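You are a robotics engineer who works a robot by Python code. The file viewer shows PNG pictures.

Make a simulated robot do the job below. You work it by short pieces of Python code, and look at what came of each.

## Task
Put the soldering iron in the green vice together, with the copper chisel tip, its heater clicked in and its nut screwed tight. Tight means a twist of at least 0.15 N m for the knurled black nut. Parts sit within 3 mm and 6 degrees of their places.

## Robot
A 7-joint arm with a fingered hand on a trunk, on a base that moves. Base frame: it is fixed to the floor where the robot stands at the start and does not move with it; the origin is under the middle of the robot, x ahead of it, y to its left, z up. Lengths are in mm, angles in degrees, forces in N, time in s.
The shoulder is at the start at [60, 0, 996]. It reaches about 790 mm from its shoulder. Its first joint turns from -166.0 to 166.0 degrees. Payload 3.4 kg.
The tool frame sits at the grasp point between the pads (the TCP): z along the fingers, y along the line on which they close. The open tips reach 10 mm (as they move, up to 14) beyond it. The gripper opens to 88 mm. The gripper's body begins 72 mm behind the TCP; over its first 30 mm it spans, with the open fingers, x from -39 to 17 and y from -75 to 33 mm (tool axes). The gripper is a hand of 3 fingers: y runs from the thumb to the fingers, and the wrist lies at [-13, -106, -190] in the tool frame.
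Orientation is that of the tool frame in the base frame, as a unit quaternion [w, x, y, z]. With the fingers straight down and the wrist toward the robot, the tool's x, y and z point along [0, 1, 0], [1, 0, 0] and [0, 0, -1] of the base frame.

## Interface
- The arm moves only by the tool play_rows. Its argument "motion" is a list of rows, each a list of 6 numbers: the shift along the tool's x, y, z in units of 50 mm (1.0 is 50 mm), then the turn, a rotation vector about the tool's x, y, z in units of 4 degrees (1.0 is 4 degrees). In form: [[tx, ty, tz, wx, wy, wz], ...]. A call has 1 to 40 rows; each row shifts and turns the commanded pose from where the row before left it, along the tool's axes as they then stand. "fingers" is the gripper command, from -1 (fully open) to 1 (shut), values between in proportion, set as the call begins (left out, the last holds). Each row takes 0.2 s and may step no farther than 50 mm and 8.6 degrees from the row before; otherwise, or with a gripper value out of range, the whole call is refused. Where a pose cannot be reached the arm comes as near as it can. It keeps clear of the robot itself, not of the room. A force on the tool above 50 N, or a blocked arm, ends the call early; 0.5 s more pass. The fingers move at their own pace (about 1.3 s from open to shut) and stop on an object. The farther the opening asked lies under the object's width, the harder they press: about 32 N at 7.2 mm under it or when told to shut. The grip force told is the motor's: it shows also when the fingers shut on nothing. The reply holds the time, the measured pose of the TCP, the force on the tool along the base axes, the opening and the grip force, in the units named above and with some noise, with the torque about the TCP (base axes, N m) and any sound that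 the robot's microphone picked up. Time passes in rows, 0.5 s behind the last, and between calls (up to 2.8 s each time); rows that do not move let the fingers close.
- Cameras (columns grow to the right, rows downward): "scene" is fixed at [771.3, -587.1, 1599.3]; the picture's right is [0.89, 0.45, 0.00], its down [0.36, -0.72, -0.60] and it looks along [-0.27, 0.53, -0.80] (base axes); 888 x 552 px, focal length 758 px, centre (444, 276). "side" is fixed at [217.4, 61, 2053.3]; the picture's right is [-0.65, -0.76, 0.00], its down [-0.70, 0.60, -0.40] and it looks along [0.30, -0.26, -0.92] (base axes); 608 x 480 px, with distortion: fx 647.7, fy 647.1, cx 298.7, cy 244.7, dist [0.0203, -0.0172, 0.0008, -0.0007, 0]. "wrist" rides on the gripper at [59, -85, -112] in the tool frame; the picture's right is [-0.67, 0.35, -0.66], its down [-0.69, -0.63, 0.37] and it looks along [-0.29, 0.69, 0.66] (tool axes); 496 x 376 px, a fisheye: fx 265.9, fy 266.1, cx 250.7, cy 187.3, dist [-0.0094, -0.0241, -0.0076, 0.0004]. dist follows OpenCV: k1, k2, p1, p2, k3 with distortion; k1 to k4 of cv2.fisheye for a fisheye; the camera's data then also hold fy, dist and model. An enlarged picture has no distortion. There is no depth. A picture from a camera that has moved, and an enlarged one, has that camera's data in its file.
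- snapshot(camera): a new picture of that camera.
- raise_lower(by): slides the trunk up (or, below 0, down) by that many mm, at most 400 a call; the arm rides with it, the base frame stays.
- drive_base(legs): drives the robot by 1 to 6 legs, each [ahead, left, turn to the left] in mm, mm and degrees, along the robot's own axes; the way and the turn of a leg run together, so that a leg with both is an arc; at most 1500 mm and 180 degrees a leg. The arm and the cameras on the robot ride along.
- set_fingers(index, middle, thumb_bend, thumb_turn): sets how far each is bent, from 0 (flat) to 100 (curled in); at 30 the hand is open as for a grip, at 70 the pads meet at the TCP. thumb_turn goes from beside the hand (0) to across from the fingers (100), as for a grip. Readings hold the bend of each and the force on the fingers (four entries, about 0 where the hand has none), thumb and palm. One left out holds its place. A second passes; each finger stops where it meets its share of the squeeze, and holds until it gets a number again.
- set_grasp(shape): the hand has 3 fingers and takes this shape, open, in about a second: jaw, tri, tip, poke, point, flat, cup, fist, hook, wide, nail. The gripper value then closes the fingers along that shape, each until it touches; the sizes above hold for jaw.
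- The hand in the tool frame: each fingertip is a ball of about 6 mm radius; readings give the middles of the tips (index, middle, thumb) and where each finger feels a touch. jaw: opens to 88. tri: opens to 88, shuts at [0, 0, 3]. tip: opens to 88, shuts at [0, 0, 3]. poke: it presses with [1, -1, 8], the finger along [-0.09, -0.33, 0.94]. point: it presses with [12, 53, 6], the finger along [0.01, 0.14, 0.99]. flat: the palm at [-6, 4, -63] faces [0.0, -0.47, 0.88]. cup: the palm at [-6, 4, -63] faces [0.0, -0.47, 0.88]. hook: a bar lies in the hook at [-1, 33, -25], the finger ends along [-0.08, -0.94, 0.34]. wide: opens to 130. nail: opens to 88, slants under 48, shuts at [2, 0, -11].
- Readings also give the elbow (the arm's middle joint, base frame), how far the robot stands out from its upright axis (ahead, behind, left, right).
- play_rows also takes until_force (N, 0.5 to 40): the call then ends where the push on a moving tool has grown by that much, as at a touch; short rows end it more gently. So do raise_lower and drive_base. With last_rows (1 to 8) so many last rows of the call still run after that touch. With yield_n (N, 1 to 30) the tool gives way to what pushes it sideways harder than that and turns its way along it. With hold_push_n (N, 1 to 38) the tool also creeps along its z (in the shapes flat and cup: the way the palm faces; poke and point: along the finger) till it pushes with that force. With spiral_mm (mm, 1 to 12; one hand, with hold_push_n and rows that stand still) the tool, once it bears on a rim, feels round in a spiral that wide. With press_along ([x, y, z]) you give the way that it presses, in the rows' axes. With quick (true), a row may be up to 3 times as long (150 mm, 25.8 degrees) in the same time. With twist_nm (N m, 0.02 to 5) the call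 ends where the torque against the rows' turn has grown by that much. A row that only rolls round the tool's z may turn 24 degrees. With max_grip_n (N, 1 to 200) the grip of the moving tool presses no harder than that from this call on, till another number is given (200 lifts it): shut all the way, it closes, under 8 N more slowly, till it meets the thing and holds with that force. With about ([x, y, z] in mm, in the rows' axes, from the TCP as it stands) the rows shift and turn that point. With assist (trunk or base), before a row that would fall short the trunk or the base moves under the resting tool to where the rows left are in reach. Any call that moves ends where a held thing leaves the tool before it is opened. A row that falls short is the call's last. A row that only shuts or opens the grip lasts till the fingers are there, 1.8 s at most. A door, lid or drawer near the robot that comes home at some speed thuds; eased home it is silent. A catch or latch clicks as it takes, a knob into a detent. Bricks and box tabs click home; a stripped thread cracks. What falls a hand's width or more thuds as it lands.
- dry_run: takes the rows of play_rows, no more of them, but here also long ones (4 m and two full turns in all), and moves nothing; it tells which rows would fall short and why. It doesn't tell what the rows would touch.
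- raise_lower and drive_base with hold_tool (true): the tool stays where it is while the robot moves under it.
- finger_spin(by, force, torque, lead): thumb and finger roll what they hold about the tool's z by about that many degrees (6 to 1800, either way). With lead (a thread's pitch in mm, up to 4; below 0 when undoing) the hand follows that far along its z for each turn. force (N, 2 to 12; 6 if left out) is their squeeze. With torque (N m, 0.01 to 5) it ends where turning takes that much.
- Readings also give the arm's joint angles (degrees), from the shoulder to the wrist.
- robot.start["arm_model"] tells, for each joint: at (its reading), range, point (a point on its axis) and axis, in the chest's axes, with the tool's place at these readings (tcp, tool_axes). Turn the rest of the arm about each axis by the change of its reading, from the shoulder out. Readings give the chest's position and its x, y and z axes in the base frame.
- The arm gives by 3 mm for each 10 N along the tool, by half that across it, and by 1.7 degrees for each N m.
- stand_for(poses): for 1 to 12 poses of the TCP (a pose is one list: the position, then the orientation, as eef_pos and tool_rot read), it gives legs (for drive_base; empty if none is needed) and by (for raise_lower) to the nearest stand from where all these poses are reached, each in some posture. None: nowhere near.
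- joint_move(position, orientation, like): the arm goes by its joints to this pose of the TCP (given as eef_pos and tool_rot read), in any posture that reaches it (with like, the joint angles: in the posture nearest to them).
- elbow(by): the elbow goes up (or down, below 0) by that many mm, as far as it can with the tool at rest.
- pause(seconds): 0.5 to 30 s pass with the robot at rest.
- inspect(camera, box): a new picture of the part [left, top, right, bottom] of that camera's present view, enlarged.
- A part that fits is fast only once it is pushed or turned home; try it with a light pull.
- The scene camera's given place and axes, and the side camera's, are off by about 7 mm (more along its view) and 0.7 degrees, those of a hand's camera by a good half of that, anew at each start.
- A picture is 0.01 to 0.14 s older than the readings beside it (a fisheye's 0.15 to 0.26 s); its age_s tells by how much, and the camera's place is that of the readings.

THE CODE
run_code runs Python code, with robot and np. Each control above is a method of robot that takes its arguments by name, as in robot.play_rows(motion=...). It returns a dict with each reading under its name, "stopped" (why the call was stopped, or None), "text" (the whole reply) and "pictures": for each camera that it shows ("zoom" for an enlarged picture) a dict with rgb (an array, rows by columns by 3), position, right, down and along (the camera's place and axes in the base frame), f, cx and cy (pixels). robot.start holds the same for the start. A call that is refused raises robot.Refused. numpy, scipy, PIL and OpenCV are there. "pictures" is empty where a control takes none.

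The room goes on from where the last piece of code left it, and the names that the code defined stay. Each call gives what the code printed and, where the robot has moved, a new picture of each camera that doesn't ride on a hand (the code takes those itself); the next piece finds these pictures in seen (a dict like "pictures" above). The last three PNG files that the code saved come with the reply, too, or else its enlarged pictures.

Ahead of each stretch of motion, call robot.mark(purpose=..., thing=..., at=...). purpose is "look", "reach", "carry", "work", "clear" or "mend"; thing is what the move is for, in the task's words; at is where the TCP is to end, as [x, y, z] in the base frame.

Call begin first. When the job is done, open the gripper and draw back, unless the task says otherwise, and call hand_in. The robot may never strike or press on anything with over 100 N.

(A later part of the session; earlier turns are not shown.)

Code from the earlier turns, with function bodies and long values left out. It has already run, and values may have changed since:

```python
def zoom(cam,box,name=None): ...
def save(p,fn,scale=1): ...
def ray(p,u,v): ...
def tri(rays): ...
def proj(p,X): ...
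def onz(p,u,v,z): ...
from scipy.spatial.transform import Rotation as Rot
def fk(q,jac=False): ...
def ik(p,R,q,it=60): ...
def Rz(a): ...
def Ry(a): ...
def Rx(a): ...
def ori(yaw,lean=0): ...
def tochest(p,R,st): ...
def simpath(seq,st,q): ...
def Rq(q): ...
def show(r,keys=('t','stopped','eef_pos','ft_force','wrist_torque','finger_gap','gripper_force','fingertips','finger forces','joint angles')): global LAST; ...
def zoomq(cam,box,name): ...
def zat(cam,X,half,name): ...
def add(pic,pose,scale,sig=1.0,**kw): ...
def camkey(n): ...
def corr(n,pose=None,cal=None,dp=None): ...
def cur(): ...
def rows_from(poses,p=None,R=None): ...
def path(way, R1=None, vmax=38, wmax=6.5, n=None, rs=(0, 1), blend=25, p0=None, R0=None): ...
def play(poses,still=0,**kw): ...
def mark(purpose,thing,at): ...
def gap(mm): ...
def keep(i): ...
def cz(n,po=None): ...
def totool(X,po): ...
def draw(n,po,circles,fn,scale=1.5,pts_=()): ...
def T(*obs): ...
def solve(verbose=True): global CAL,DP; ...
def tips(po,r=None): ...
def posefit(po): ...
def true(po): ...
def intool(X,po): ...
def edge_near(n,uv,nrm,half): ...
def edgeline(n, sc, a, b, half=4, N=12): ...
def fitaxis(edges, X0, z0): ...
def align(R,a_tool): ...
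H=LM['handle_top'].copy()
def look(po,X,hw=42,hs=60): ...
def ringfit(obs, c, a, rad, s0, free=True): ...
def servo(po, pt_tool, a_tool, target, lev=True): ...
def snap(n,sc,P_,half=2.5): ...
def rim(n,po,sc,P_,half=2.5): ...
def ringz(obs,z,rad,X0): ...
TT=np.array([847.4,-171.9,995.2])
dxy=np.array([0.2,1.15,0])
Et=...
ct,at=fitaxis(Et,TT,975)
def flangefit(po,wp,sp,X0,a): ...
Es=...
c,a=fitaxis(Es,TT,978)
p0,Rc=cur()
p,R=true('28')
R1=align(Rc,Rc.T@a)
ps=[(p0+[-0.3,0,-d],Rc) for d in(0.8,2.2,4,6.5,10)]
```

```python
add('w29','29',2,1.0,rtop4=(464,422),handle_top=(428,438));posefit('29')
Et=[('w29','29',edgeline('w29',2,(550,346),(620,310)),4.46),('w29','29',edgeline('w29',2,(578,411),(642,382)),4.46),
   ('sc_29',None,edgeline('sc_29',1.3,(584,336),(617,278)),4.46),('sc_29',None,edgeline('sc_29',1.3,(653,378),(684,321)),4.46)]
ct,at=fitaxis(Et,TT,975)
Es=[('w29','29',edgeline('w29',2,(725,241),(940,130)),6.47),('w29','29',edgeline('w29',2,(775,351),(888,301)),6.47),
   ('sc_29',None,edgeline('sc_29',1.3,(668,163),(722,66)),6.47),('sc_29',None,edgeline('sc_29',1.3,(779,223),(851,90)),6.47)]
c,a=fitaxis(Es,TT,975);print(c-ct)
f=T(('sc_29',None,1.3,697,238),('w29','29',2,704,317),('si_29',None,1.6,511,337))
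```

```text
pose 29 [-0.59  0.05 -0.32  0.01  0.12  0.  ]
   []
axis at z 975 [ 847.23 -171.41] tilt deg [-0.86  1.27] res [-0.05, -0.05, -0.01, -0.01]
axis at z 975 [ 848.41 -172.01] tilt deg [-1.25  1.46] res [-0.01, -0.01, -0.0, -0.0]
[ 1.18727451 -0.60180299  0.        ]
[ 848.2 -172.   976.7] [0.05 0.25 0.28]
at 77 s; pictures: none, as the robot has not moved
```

```python
p0,Rc=cur();mark('mend','sleeve',p0+[-1.3,0.4,1.2])
ps=[(p0+[0,0,1.5],Rc),(p0+[-1.3,0.4,1.5],Rc)]
r=play(ps,still=2)
keep('30');look('30',TT+[0,0,-4],hw=62,hs=72)
```

```text
{'t': 78.1, 'stopped': None, 'eef_pos': [843.8, -172.0, 1032.8], 'ft_force': [0.1, 0.3, -0.8], 'wrist_torque': [0.0, -0.02, 0.01], 'finger_gap': 7.9, 'gripper_force': 5.8, 'fingertips': [[7.2, 8.6, 2.2], [-6.4, 7.5, 3.2], [0.2, -8.6, 2.3]], 'finger forces': [4.0, 2.9, 0.0, 0.1, 5.0, 0.1], 'joint angles': [29.1, 21.8, -1.0, 76.3, 32.5, 53.7, -55.8]}
  rot vs down (deg): [24.95 -3.59 -1.38]
  | mean force: [0.02, 0.45, -0.31]
  | joints allow a turn about the tool's z of: [130.0, -50.0]
at 78 s; pictures: scene, side, a.png, b.png, c.png
```

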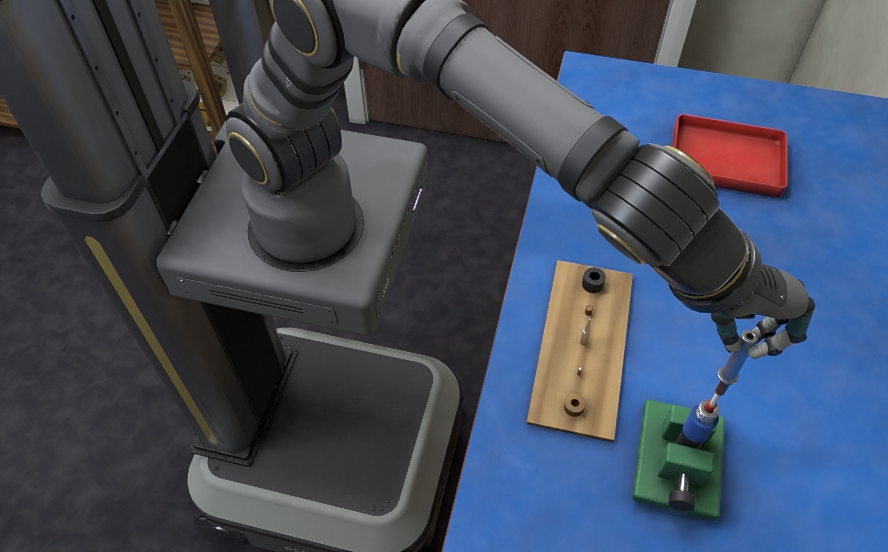

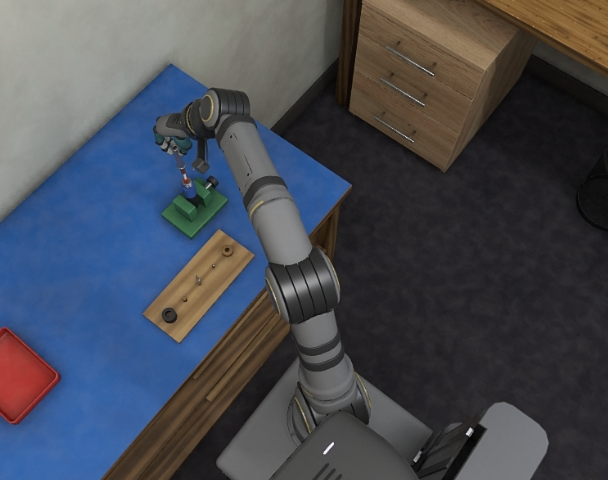

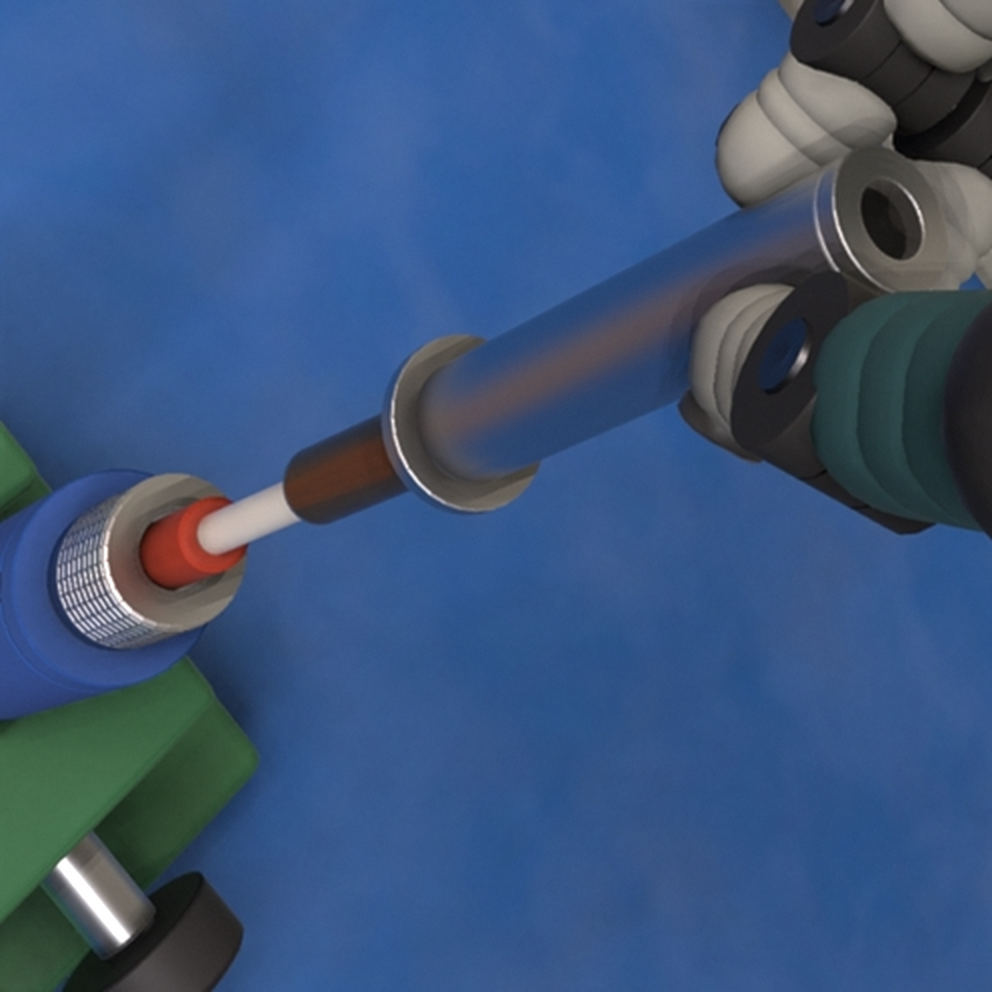

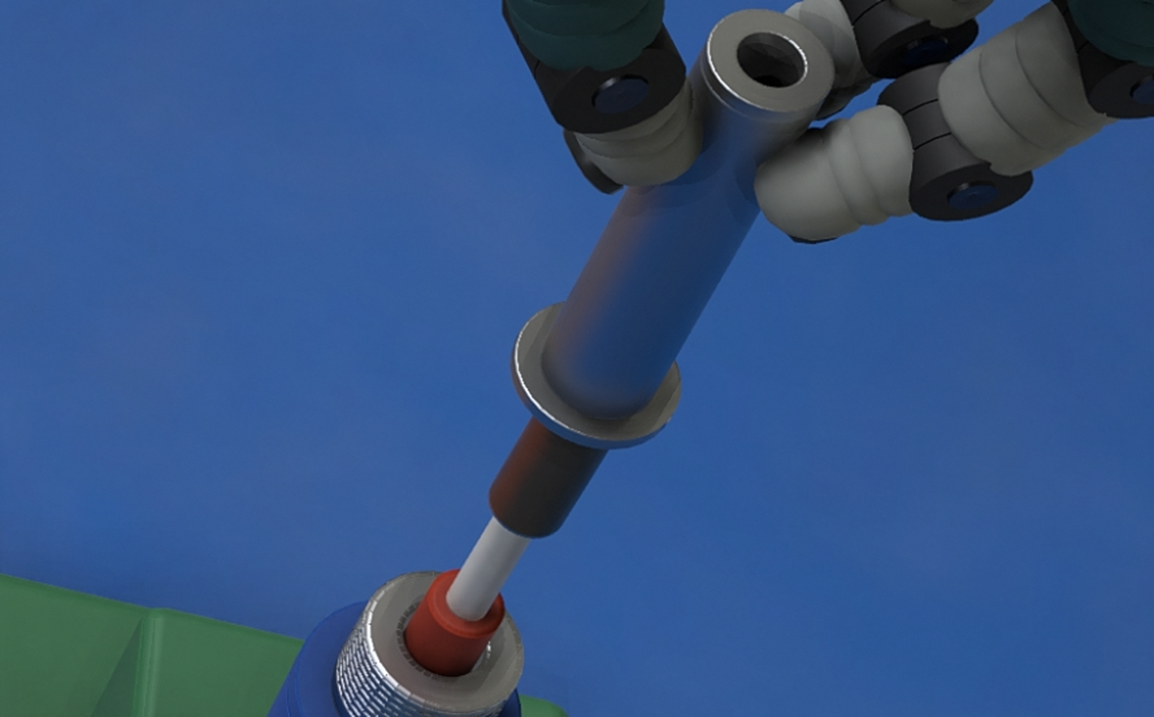

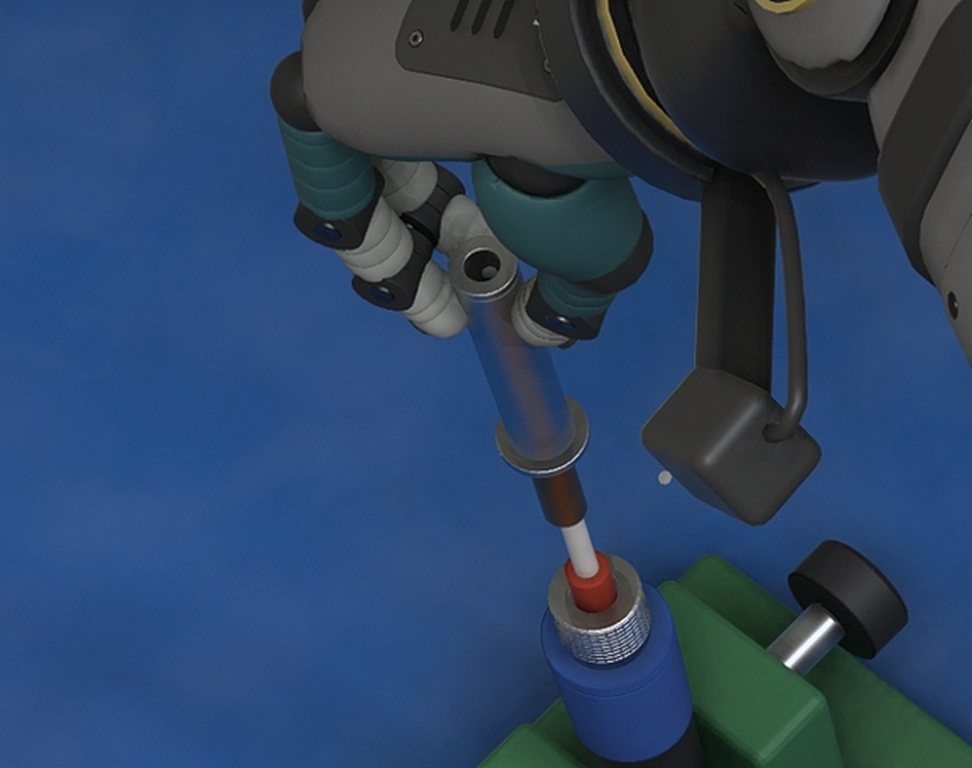

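```python
add('w30','30',2,1.0,rtop4=(215,533),handle_top=(175,552));add('si_30','30',1.6,1.0,T_s1=(416,38));posefit('30')
Et=[('w30','30',edgeline('w30',2,(303,451),(376,417)),4.46),('w30','30',edgeline('w30',2,(335,520),(402,493)),4.46),
   ('sc_30',None,edgeline('sc_30',1.3,(494,482),(527,424)),4.46),('sc_30',None,edgeline('sc_30',1.3,(564,523),(602,456)),4.46)]
ct,at=fitaxis(Et,TT,975)
Es=[('w30','30',edgeline('w30',2,(495,337),(730,215)),6.47),('w30','30',edgeline('w30',2,(548,457),(672,404)),6.47),
   ('sc_30',None,edgeline('sc_30',1.3,(569,296),(623,194)),6.47),('sc_30',None,edgeline('sc_30',1.3,(680,353),(755,216)),6.47)]
c,a=fitaxis(Es,TT,975);print(c-ct)
f=T(('sc_30',None,1.3,597,367),('w30','30',2,467,423),('si_30',None,1.6,543,432))
s=T(('sc_30',None,1.3,771,60),('w30','30',2,892,220),('si_30',None,1.6,482,265))
```

```text
pose 30 [ 0.88  0.11  0.3  -0.2  -0.15 -0.01]
   []
axis at z 975 [ 847.43 -171.55] tilt deg [-0.01  0.19] res [-0.03, -0.03, -0.01, -0.01]
axis at z 975 [ 846.47 -171.74] tilt deg [-0.86  1.61] res [0.0, 0.0, 0.0, 0.0]
[-0.96755068 -0.18443308  0.        ]
[ 846.  -171.6  978.5] [0.16 0.07 0.17]
[ 845.4 -170.1 1042.1] [0.04 0.18 0.17]
at 78 s; pictures: none, as the robot has not moved
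```

```python
p0,Rc=cur()
R1=align(Rc,Rc.T@a)
mark('carry','sleeve',p0+[1.7,-1.6,-50])
ps=[(p0+[0.55,0.15,-d],Rc) for d in(0.6,1.6,3,5,8.5)]
for i,d in enumerate((13,18,23,28,33,38,43,47,50)):
    g=min(1,(i+1)/6)
    ps.append((p0+[0.55+0.9*g,0.15-1.8*g,-d],Rot.from_rotvec(Rot.from_matrix(R1@Rc.T).as_rotvec()*g).as_matrix()@Rc))
r=play(ps,still=2,until_force=2.2)
keep('31');look('31',cur()[0]+[0,0,-42],hw=62,hs=76)
```

```text
{'t': 79.7, 'stopped': "stopped in row 5: the force on the tool changed by as much as was asked; the commanded pose now lies on the row's line, as far along as the tool got", 'eef_pos': [845.7, -170.6, 1030.0], 'ft_force': [0.2, 0.0, 1.6], 'wrist_torque': [0.01, -0.01, 0.01], 'finger_gap': 7.9, 'gripper_force': 6.3, 'fingertips': [[7.2, 8.6, 2.2], [-6.4, 7.5, 3.2], [0.2, -8.6, 2.3]], 'finger forces': [4.3, 3.0, 0.0, 0.0, 5.3, 0.1], 'joint angles': [29.1, 21.8, -0.9, 76.6, 32.5, 53.3, -56.0]}
  rot vs down (deg): [24.95 -3.59 -1.38]
  | joints allow a turn about the tool's z of: [130.0, -50.0]
at 80 s; pictures: scene, side, a.png, b.png, c.png
```

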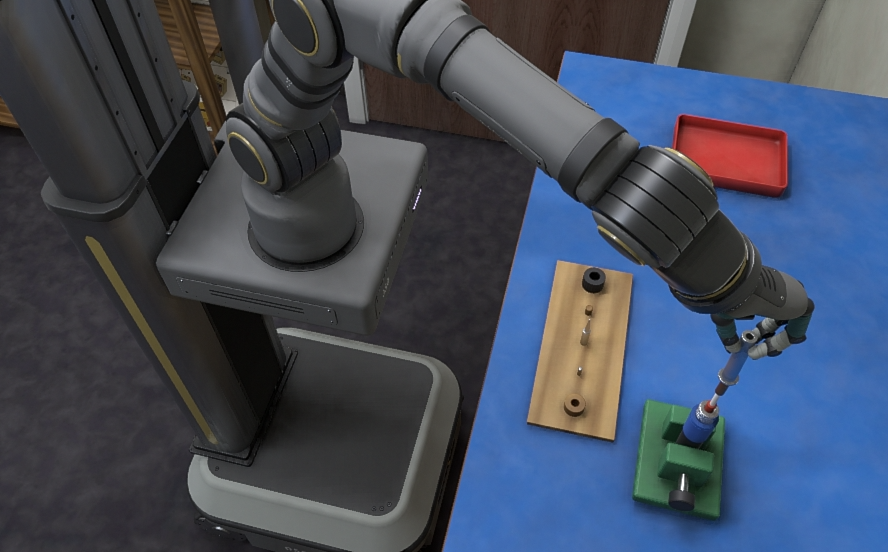

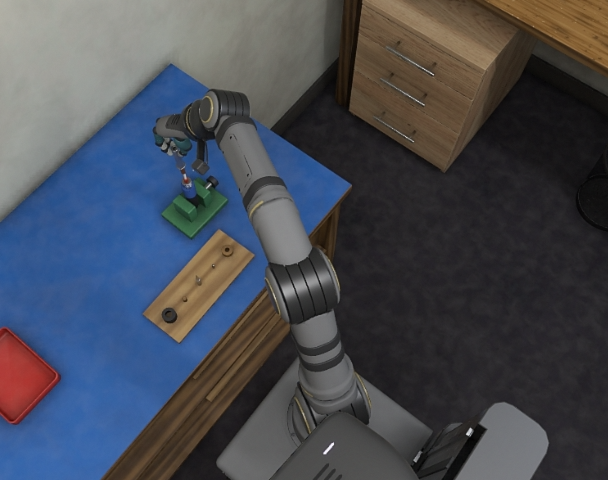

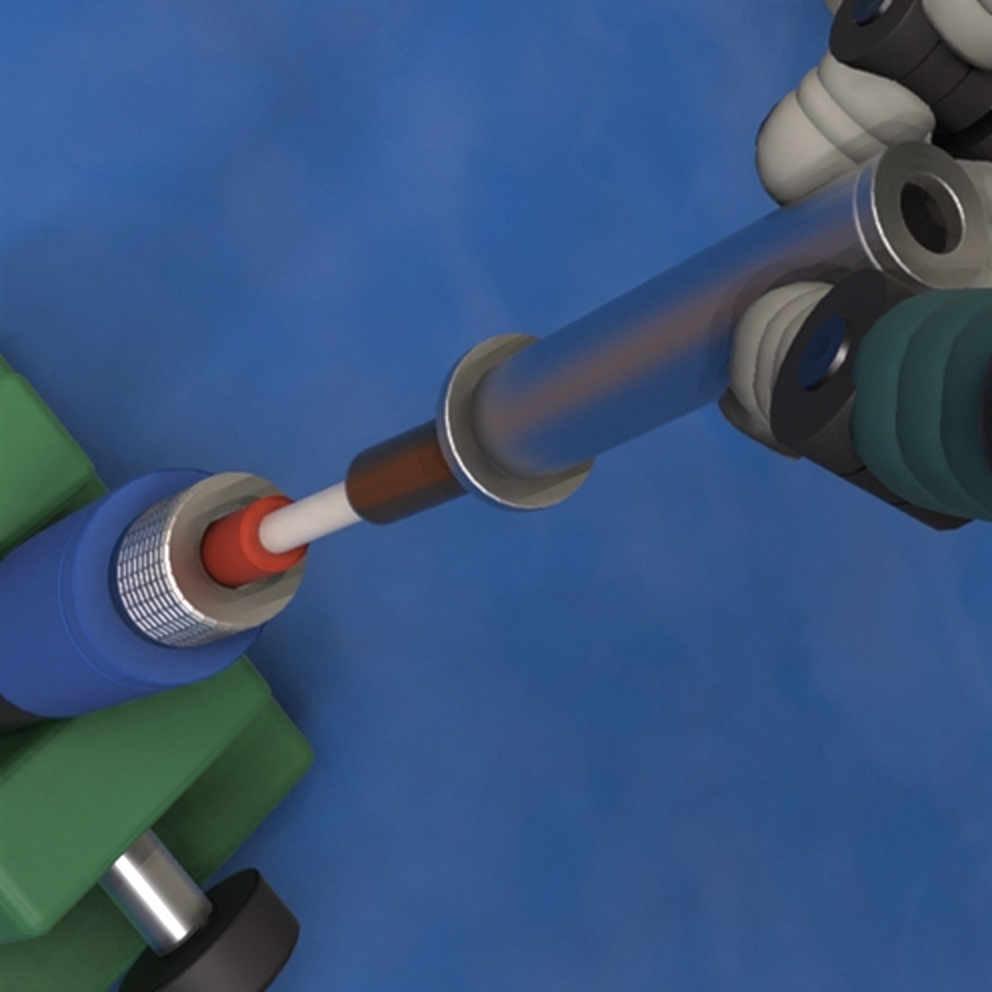

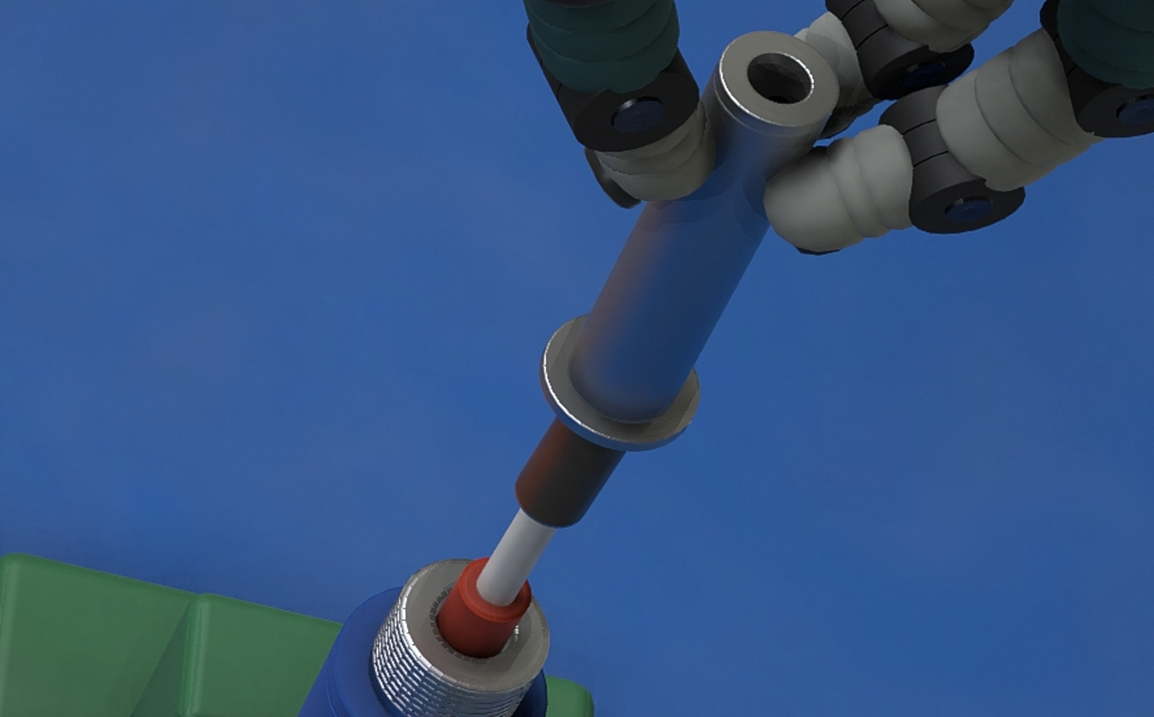

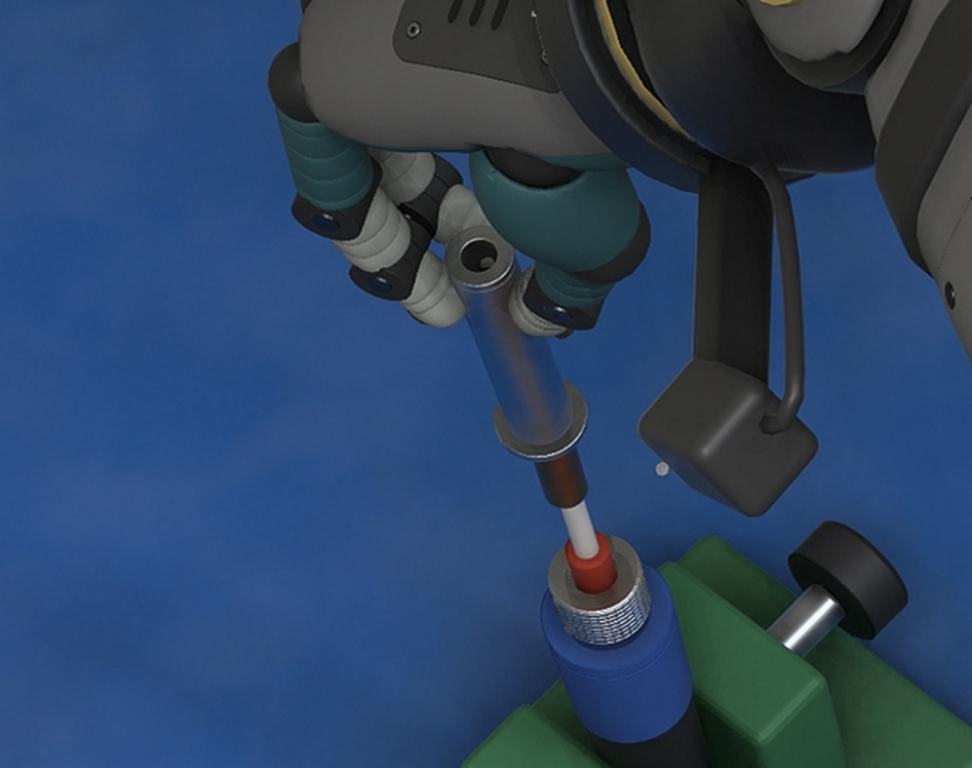

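```python
add('w31','31',2,1.0,rtop4=(276,532),handle_top=(237,550));add('si_31','31',1.6,1.0,T_s1=(413,30));posefit('31')
Et=[('w31','31',edgeline('w31',2,(364,451),(430,421)),4.46),('w31','31',edgeline('w31',2,(396,520),(460,494)),4.46),
   ('sc_31',None,edgeline('sc_31',1.3,(520,474),(552,423)),4.46),('sc_31',None,edgeline('sc_31',1.3,(587,512),(622,456)),4.46)]
ct,at=fitaxis(Et,TT,975)
Es=[('w31','31',edgeline('w31',2,(548,334),(772,212)),6.47),('w31','31',edgeline('w31',2,(600,453),(715,402)),6.47),
   ('sc_31',None,edgeline('sc_31',1.3,(592,308),(643,209)),6.47),('sc_31',None,edgeline('sc_31',1.3,(697,363),(766,232)),6.47)]
c,a=fitaxis(Es,TT,975);print(c-ct)
f=T(('sc_31',None,1.3,621,375),('w31','31',2,521,420),('si_31',None,1.6,541,418))
s=T(('sc_31',None,1.3,780,78),('w31','31',2,933,212),('si_31',None,1.6,479,257))
```

```text
pose 31 [-0.34  0.7  -0.23  0.38 -0.1   0.01]
   []
axis at z 975 [ 847.53 -172.31] tilt deg [ 0.66 -0.54] res [-0.06, -0.06, -0.02, -0.02]
axis at z 975 [ 847.14 -171.77] tilt deg [-1.57  2.03] res [-0.01, -0.01, -0.01, -0.01]
[-0.38383452  0.54408619  0.        ]
[ 846.7 -171.3  976.3] [0.36 0.28 0.15]
[ 845.2 -169.  1039.8] [0.41 0.41 0.11]
at 80 s; pictures: none, as the robot has not moved
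```

```python
p0,Rc=cur();d=np.array([1.9,-2.6,0.2]);mark('work','sleeve',p0+d)
ps=[(p0+d*g,Rc) for g in(0.3,0.65,1)]
r=play(ps,still=2)
keep('32');look('32',p0+[0,0,-42],hw=62,hs=76)
```

```text
{'t': 80.7, 'stopped': None, 'eef_pos': [848.0, -173.8, 1029.4], 'ft_force': [0.1, 0.1, -0.5], 'wrist_torque': [-0.02, 0.01, -0.01], 'finger_gap': 7.9, 'gripper_force': 5.3, 'fingertips': [[7.2, 8.6, 2.2], [-6.4, 7.5, 3.2], [0.2, -8.6, 2.3]], 'finger forces': [4.2, 2.8, 0.0, 0.0, 5.1, 0.0], 'joint angles': [29.3, 22.6, -1.0, 75.6, 32.5, 53.7, -56.0]}
  rot vs down (deg): [24.95 -3.59 -1.38]
  | mean force: [-0.33, 0.25, 0.26]
  | joints allow a turn about the tool's z of: [120.0, -40.0]
at 81 s; pictures: scene, side, a.png, b.png, c.png
```

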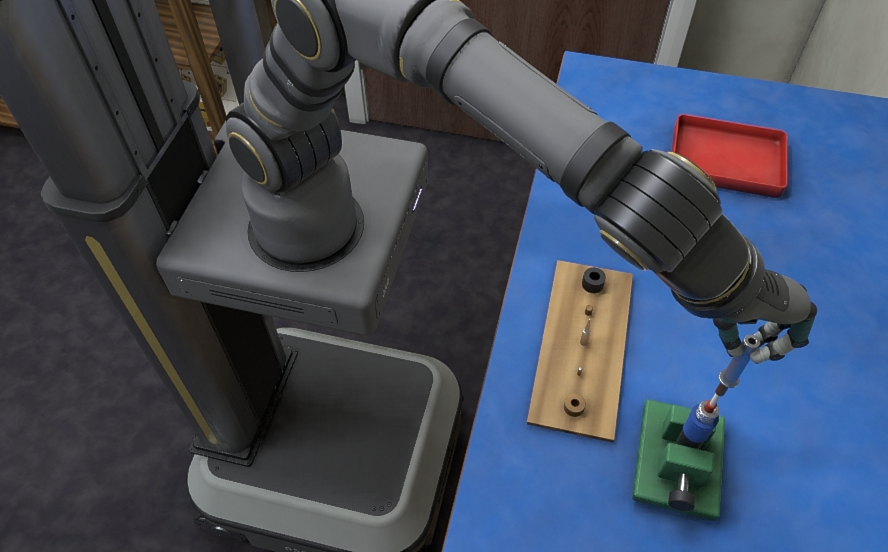

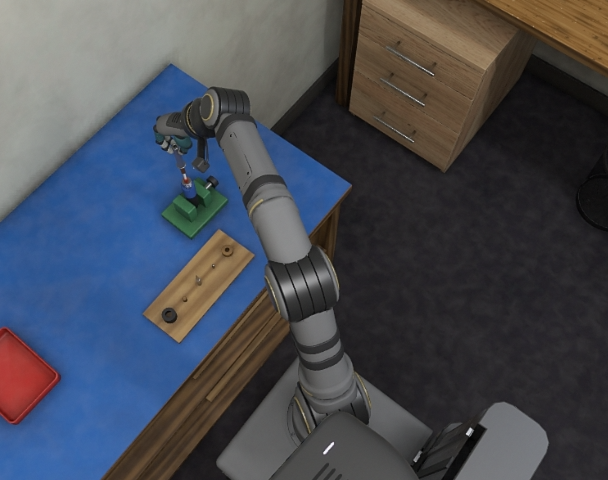

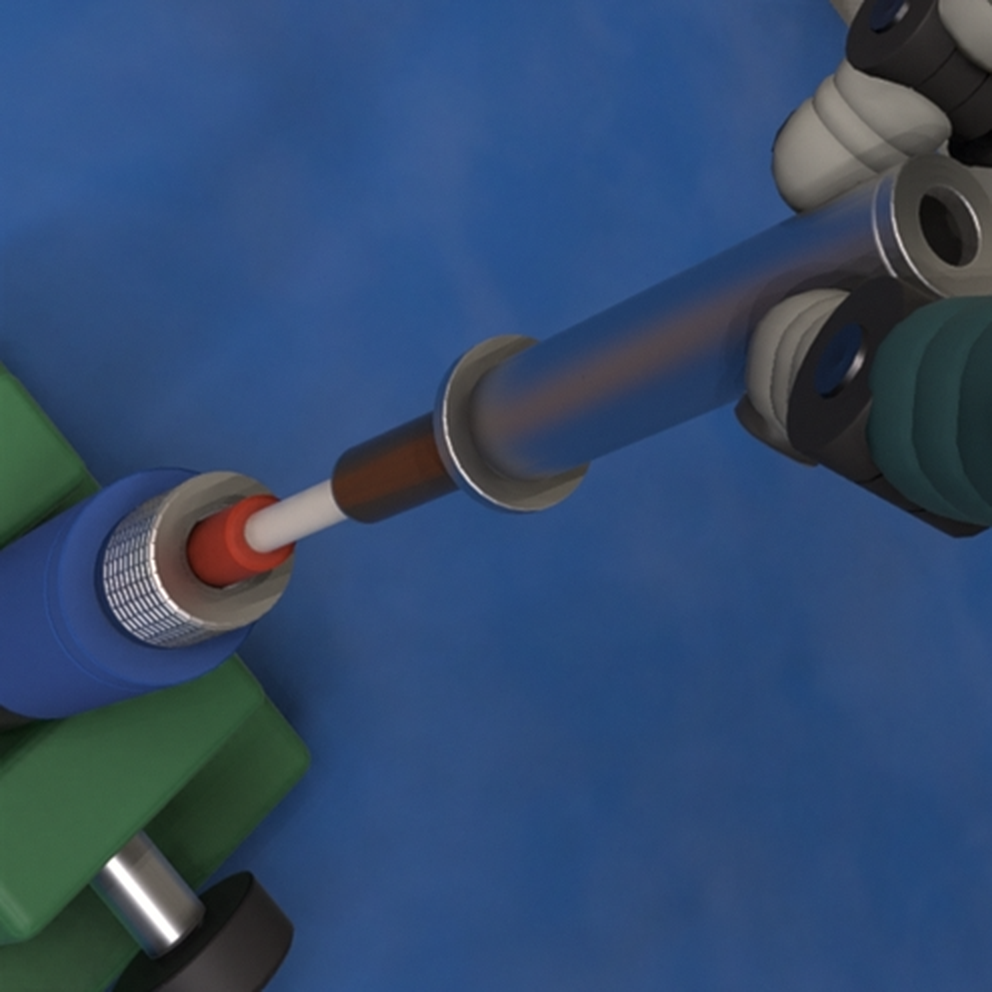

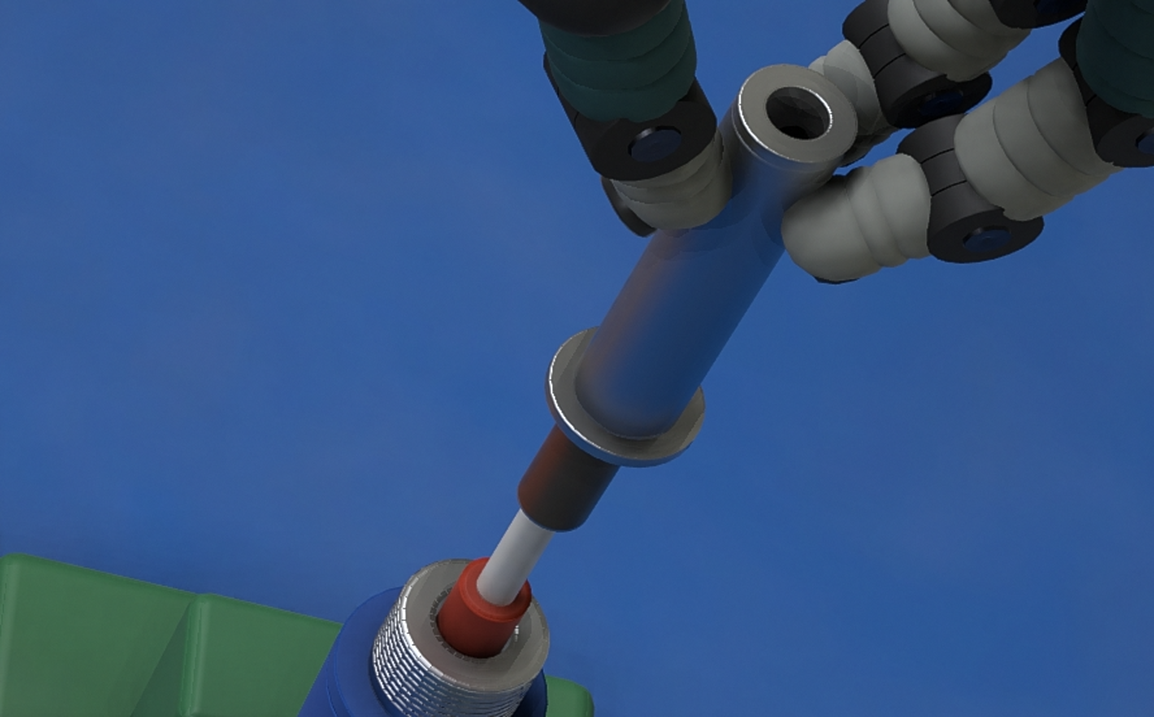

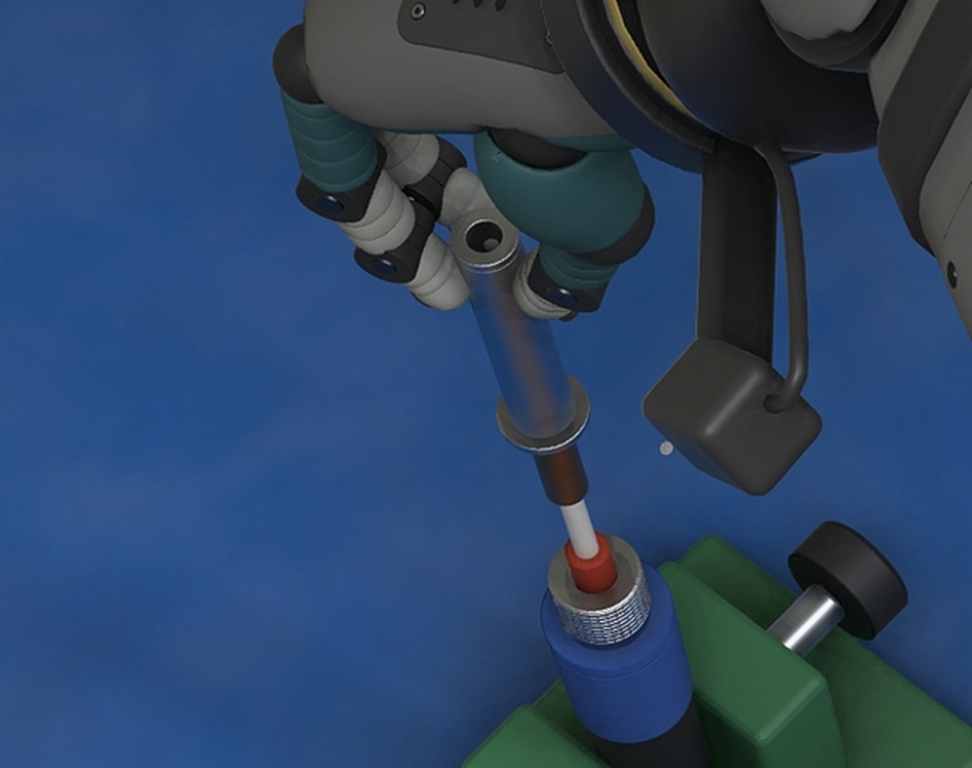

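```python
add('w32','32',2,1.0,rtop4=(263,531),handle_top=(224,549));add('si_32','32',1.6,1.0,T_s1=(418,11));posefit('32')
Et=[('w32','32',edgeline('w32',2,(350,449),(425,415)),4.46),('w32','32',edgeline('w32',2,(382,519),(452,490)),4.46),
   ('sc_32',None,edgeline('sc_32',1.3,(523,478),(552,431)),4.46),('sc_32',None,edgeline('sc_32',1.3,(590,516),(617,471)),4.46)]
ct,at=fitaxis(Et,TT,974)
Es=[('w32','32',edgeline('w32',2,(548,337),(790,217)),6.47),('w32','32',edgeline('w32',2,(598,457),(730,403)),6.47),
   ('sc_32',None,edgeline('sc_32',1.3,(603,320),(653,237)),6.47),('sc_32',None,edgeline('sc_32',1.3,(706,376),(780,258)),6.47)]
c,a=fitaxis(Es,TT,974);print(c-ct)
f=T(('sc_32',None,1.3,627,390),('w32','32',2,518,422),('si_32',None,1.6,544,411))
s=T(('sc_32',None,1.3,799,112),('w32','32',2,949,226),('si_32',None,1.6,484,236))
```

```text
pose 32 [ 0.69  0.3   0.24  0.05 -0.41 -0.  ]
   []
axis at z 974 [ 847.82 -172.23] tilt deg [ 0.24 -0.41] res [-0.04, -0.03, -0.02, -0.02]
axis at z 974 [ 848.34 -172.7 ] tilt deg [0.07 0.56] res [0.01, 0.01, -0.02, -0.01]
[ 0.51861282 -0.46788251  0.        ]
[ 847.9 -172.6  975.6] [0.33 0.21 0.25]
[ 848.4 -172.1 1039.2] [0.35 0.52 0.41]
at 81 s; pictures: none, as the robot has not moved
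```

```python
p0,Rc=cur()
mark('carry','sleeve',p0+[-1,0.2,-48.5])
ps=[]
for d in(1.2,3,6,10,15,20,25,30,35,40,44,47,48.5):
    g=np.clip((d-2)/20,0,1);ps.append((p0+[-1.1*g,0.25*g,-d],Rc))
r=play(ps,still=2,until_force=2.5)
keep('33');look('33',cur()[0]+[0,0,-38],hw=66,hs=76)
```

```text
{'t': 84.0, 'stopped': None, 'eef_pos': [846.5, -173.6, 979.7], 'ft_force': [-0.6, -0.1, -0.8], 'wrist_torque': [-0.02, -0.04, 0.02], 'finger_gap': 6.5, 'gripper_force': 3.9, 'fingertips': [[7.2, 8.6, 2.2], [-7.2, 7.8, 3.2], [0.0, -10.7, 2.7]], 'finger forces': [2.9, 1.9, 0.0, 0.0, 3.2, 0.0], 'joint angles': [30.5, 23.5, 0.6, 83.3, 35.9, 46.3, -62.1]}
  rot vs down (deg): [24.95 -3.59 -1.38]
  | mean force: [0.13, -0.39, -0.28]
  | joints allow a turn about the tool's z of: [140.0, -60.0]
at 84 s; pictures: scene, side, a.png, b.png, c.png
```

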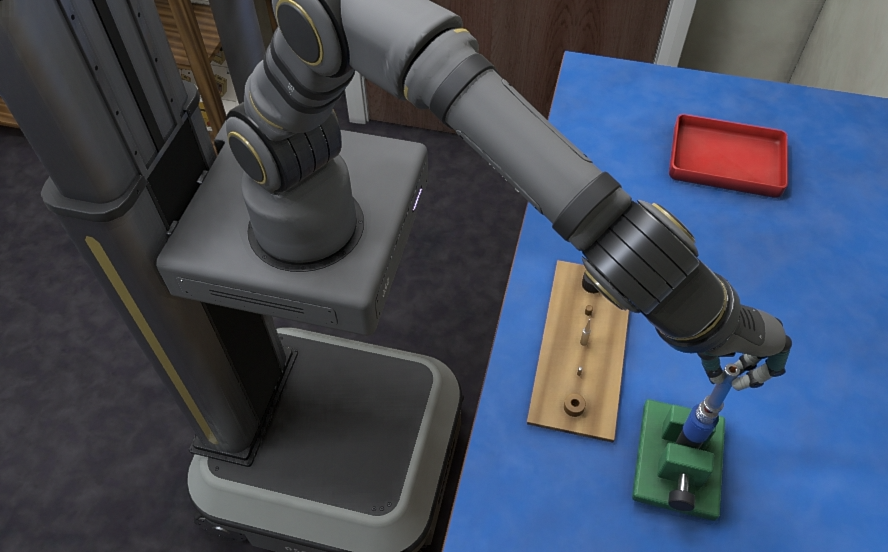

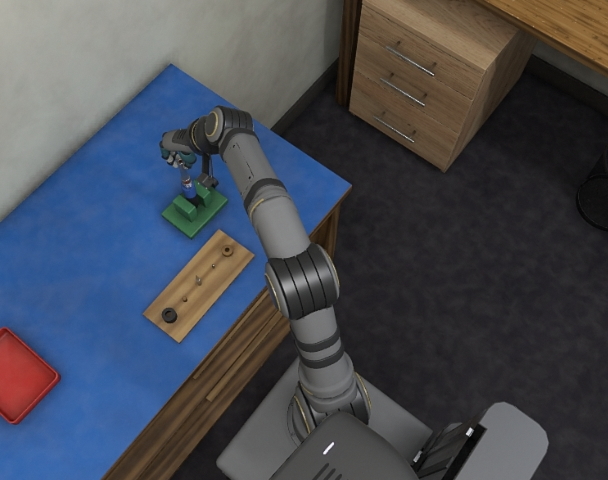

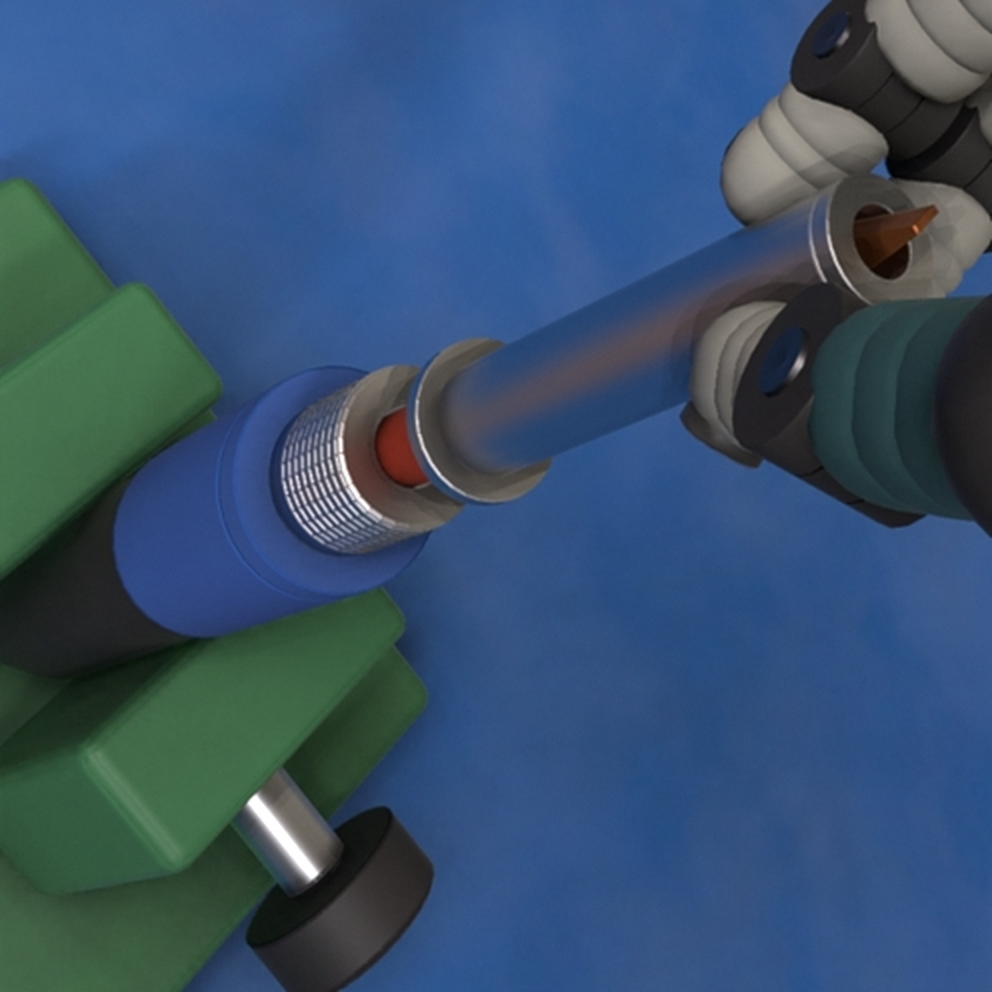

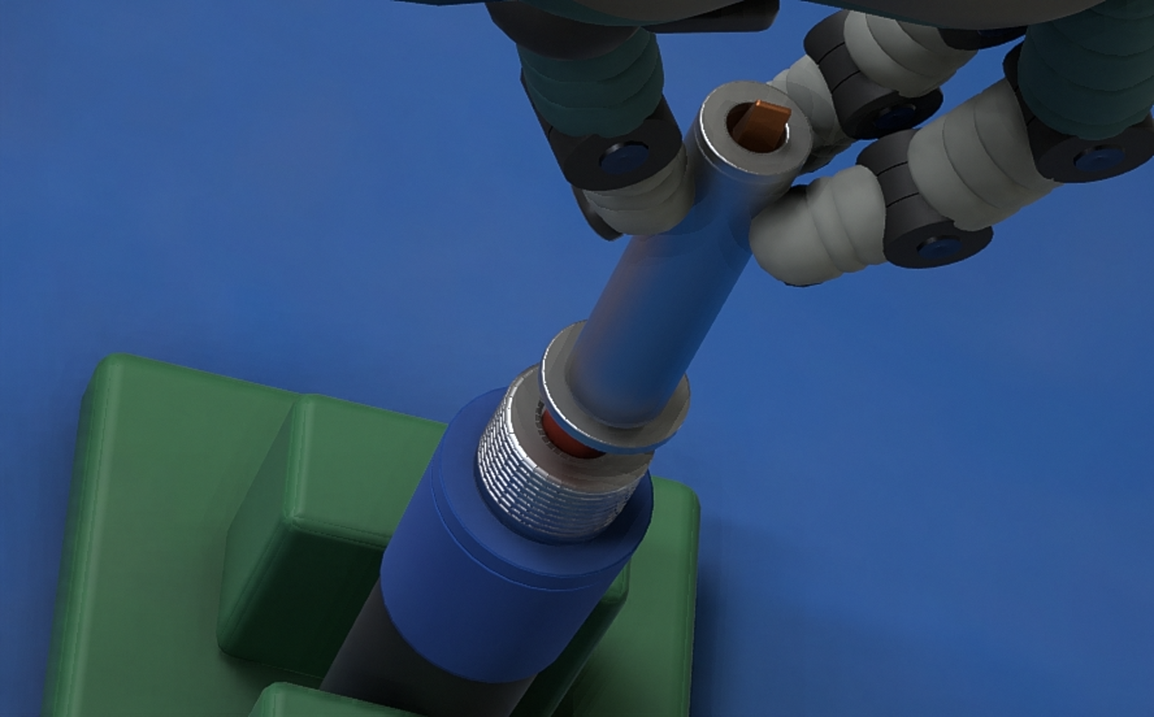

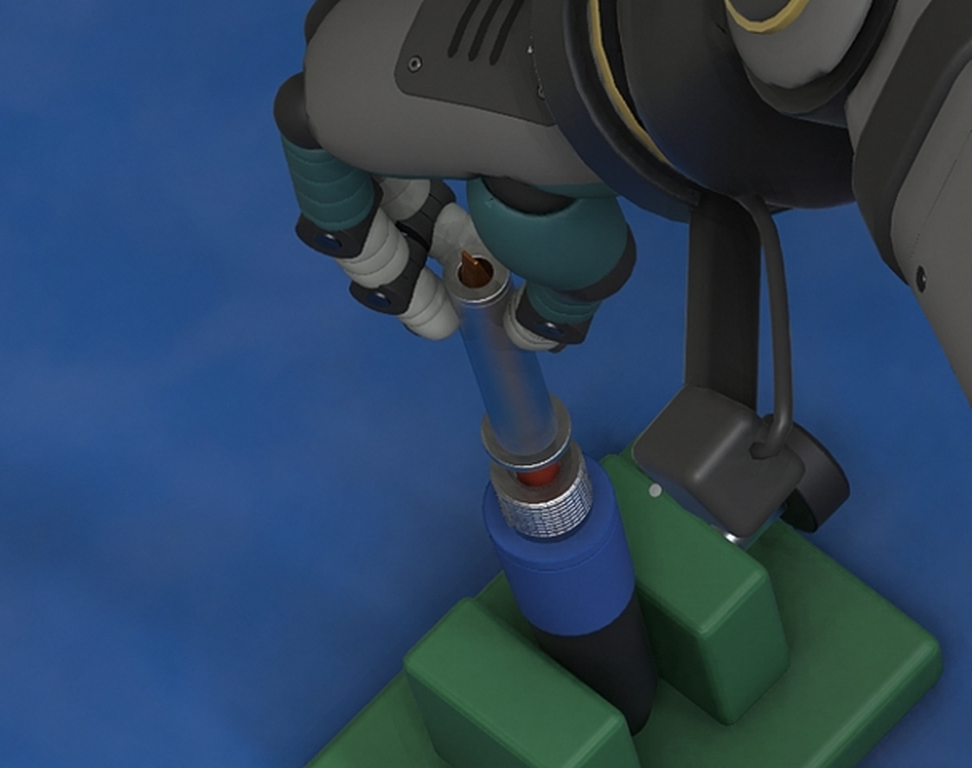

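```python
add('w33','33',2,1.0,handle_top=(410,448));add('si_33','33',1.6,1.0,T_s1=(415,64));posefit('33')
Es=[('w33','33',edgeline('w33',2,(512,341),(738,230)),6.47),('w33','33',edgeline('w33',2,(558,455),(680,405)),6.47),
   ('sc_33',None,edgeline('sc_33',1.3,(591,312),(628,243)),6.47),('sc_33',None,edgeline('sc_33',1.3,(688,366),(747,260)),6.47)]
c,a=fitaxis(Es,TT,922)
f=T(('sc_33',None,1.3,616,382),('w33','33',2,485,420),('si_33',None,1.6,527,429))
f=T(('sc_33',None,1.3,616,382),('si_33',None,1.6,527,429))
s=T(('sc_33',None,1.3,758,128),('w33','33',2,882,241),('si_33',None,1.6,476,274))
t=T(('sc_33',None,1.3,774,106),('w33','33',2,926,219),('si_33',None,1.6,468,254))
```

```text
pose 33 [ 0.38  0.75  0.31  0.42 -0.19  0.01]
   []
axis at z 922 [ 848.32 -173.11] tilt deg [-1.34  0.18] res [-0.02, -0.02, -0.01, -0.01]
[ 848.  -172.9  925.6] [0.18 0.15 0.25]
[ 848.  -172.8  925.4] [0.19 0.19]
[ 846.8 -172.5  989.6] [0.23 0.37 0.44]
[ 847.4 -172.5  995.1] [0.15 0.29 0.35]
at 84 s; pictures: none, as the robot has not moved
```

```python
p0,Rc=cur()
aa=np.array([np.radians(-1.7),np.radians(0.9),1]);aa/=np.linalg.norm(aa)
R1=align(Rc,Rc.T@aa);d=np.array([0.3,0.35,0]);mark('work','sleeve',p0+d)
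r=play(path([p0+d],R1,n=2),still=2)
keep('34');look('34',p0+[0,0,-38],hw=66,hs=76)
```

```text
{'t': 85.0, 'stopped': None, 'eef_pos': [847.0, -173.2, 980.2], 'ft_force': [-0.2, 0.7, -0.9], 'wrist_torque': [-0.02, 0.01, -0.01], 'finger_gap': 6.3, 'gripper_force': 4.4, 'fingertips': [[7.2, 8.6, 2.2], [-7.2, 7.8, 3.2], [0.0, -10.7, 2.7]], 'finger forces': [3.1, 1.9, 0.0, 0.0, 3.3, 0.1], 'joint angles': [30.3, 24.8, 0.2, 81.0, 35.1, 48.7, -60.2]}
  rot vs down (deg): [24.91 -2.51  0.11]
  | mean force: [0.0, 0.18, 0.16]
  | joints allow a turn about the tool's z of: [130.0, -50.0]
at 85 s; pictures: scene, side, a.png, b.png, c.png
```

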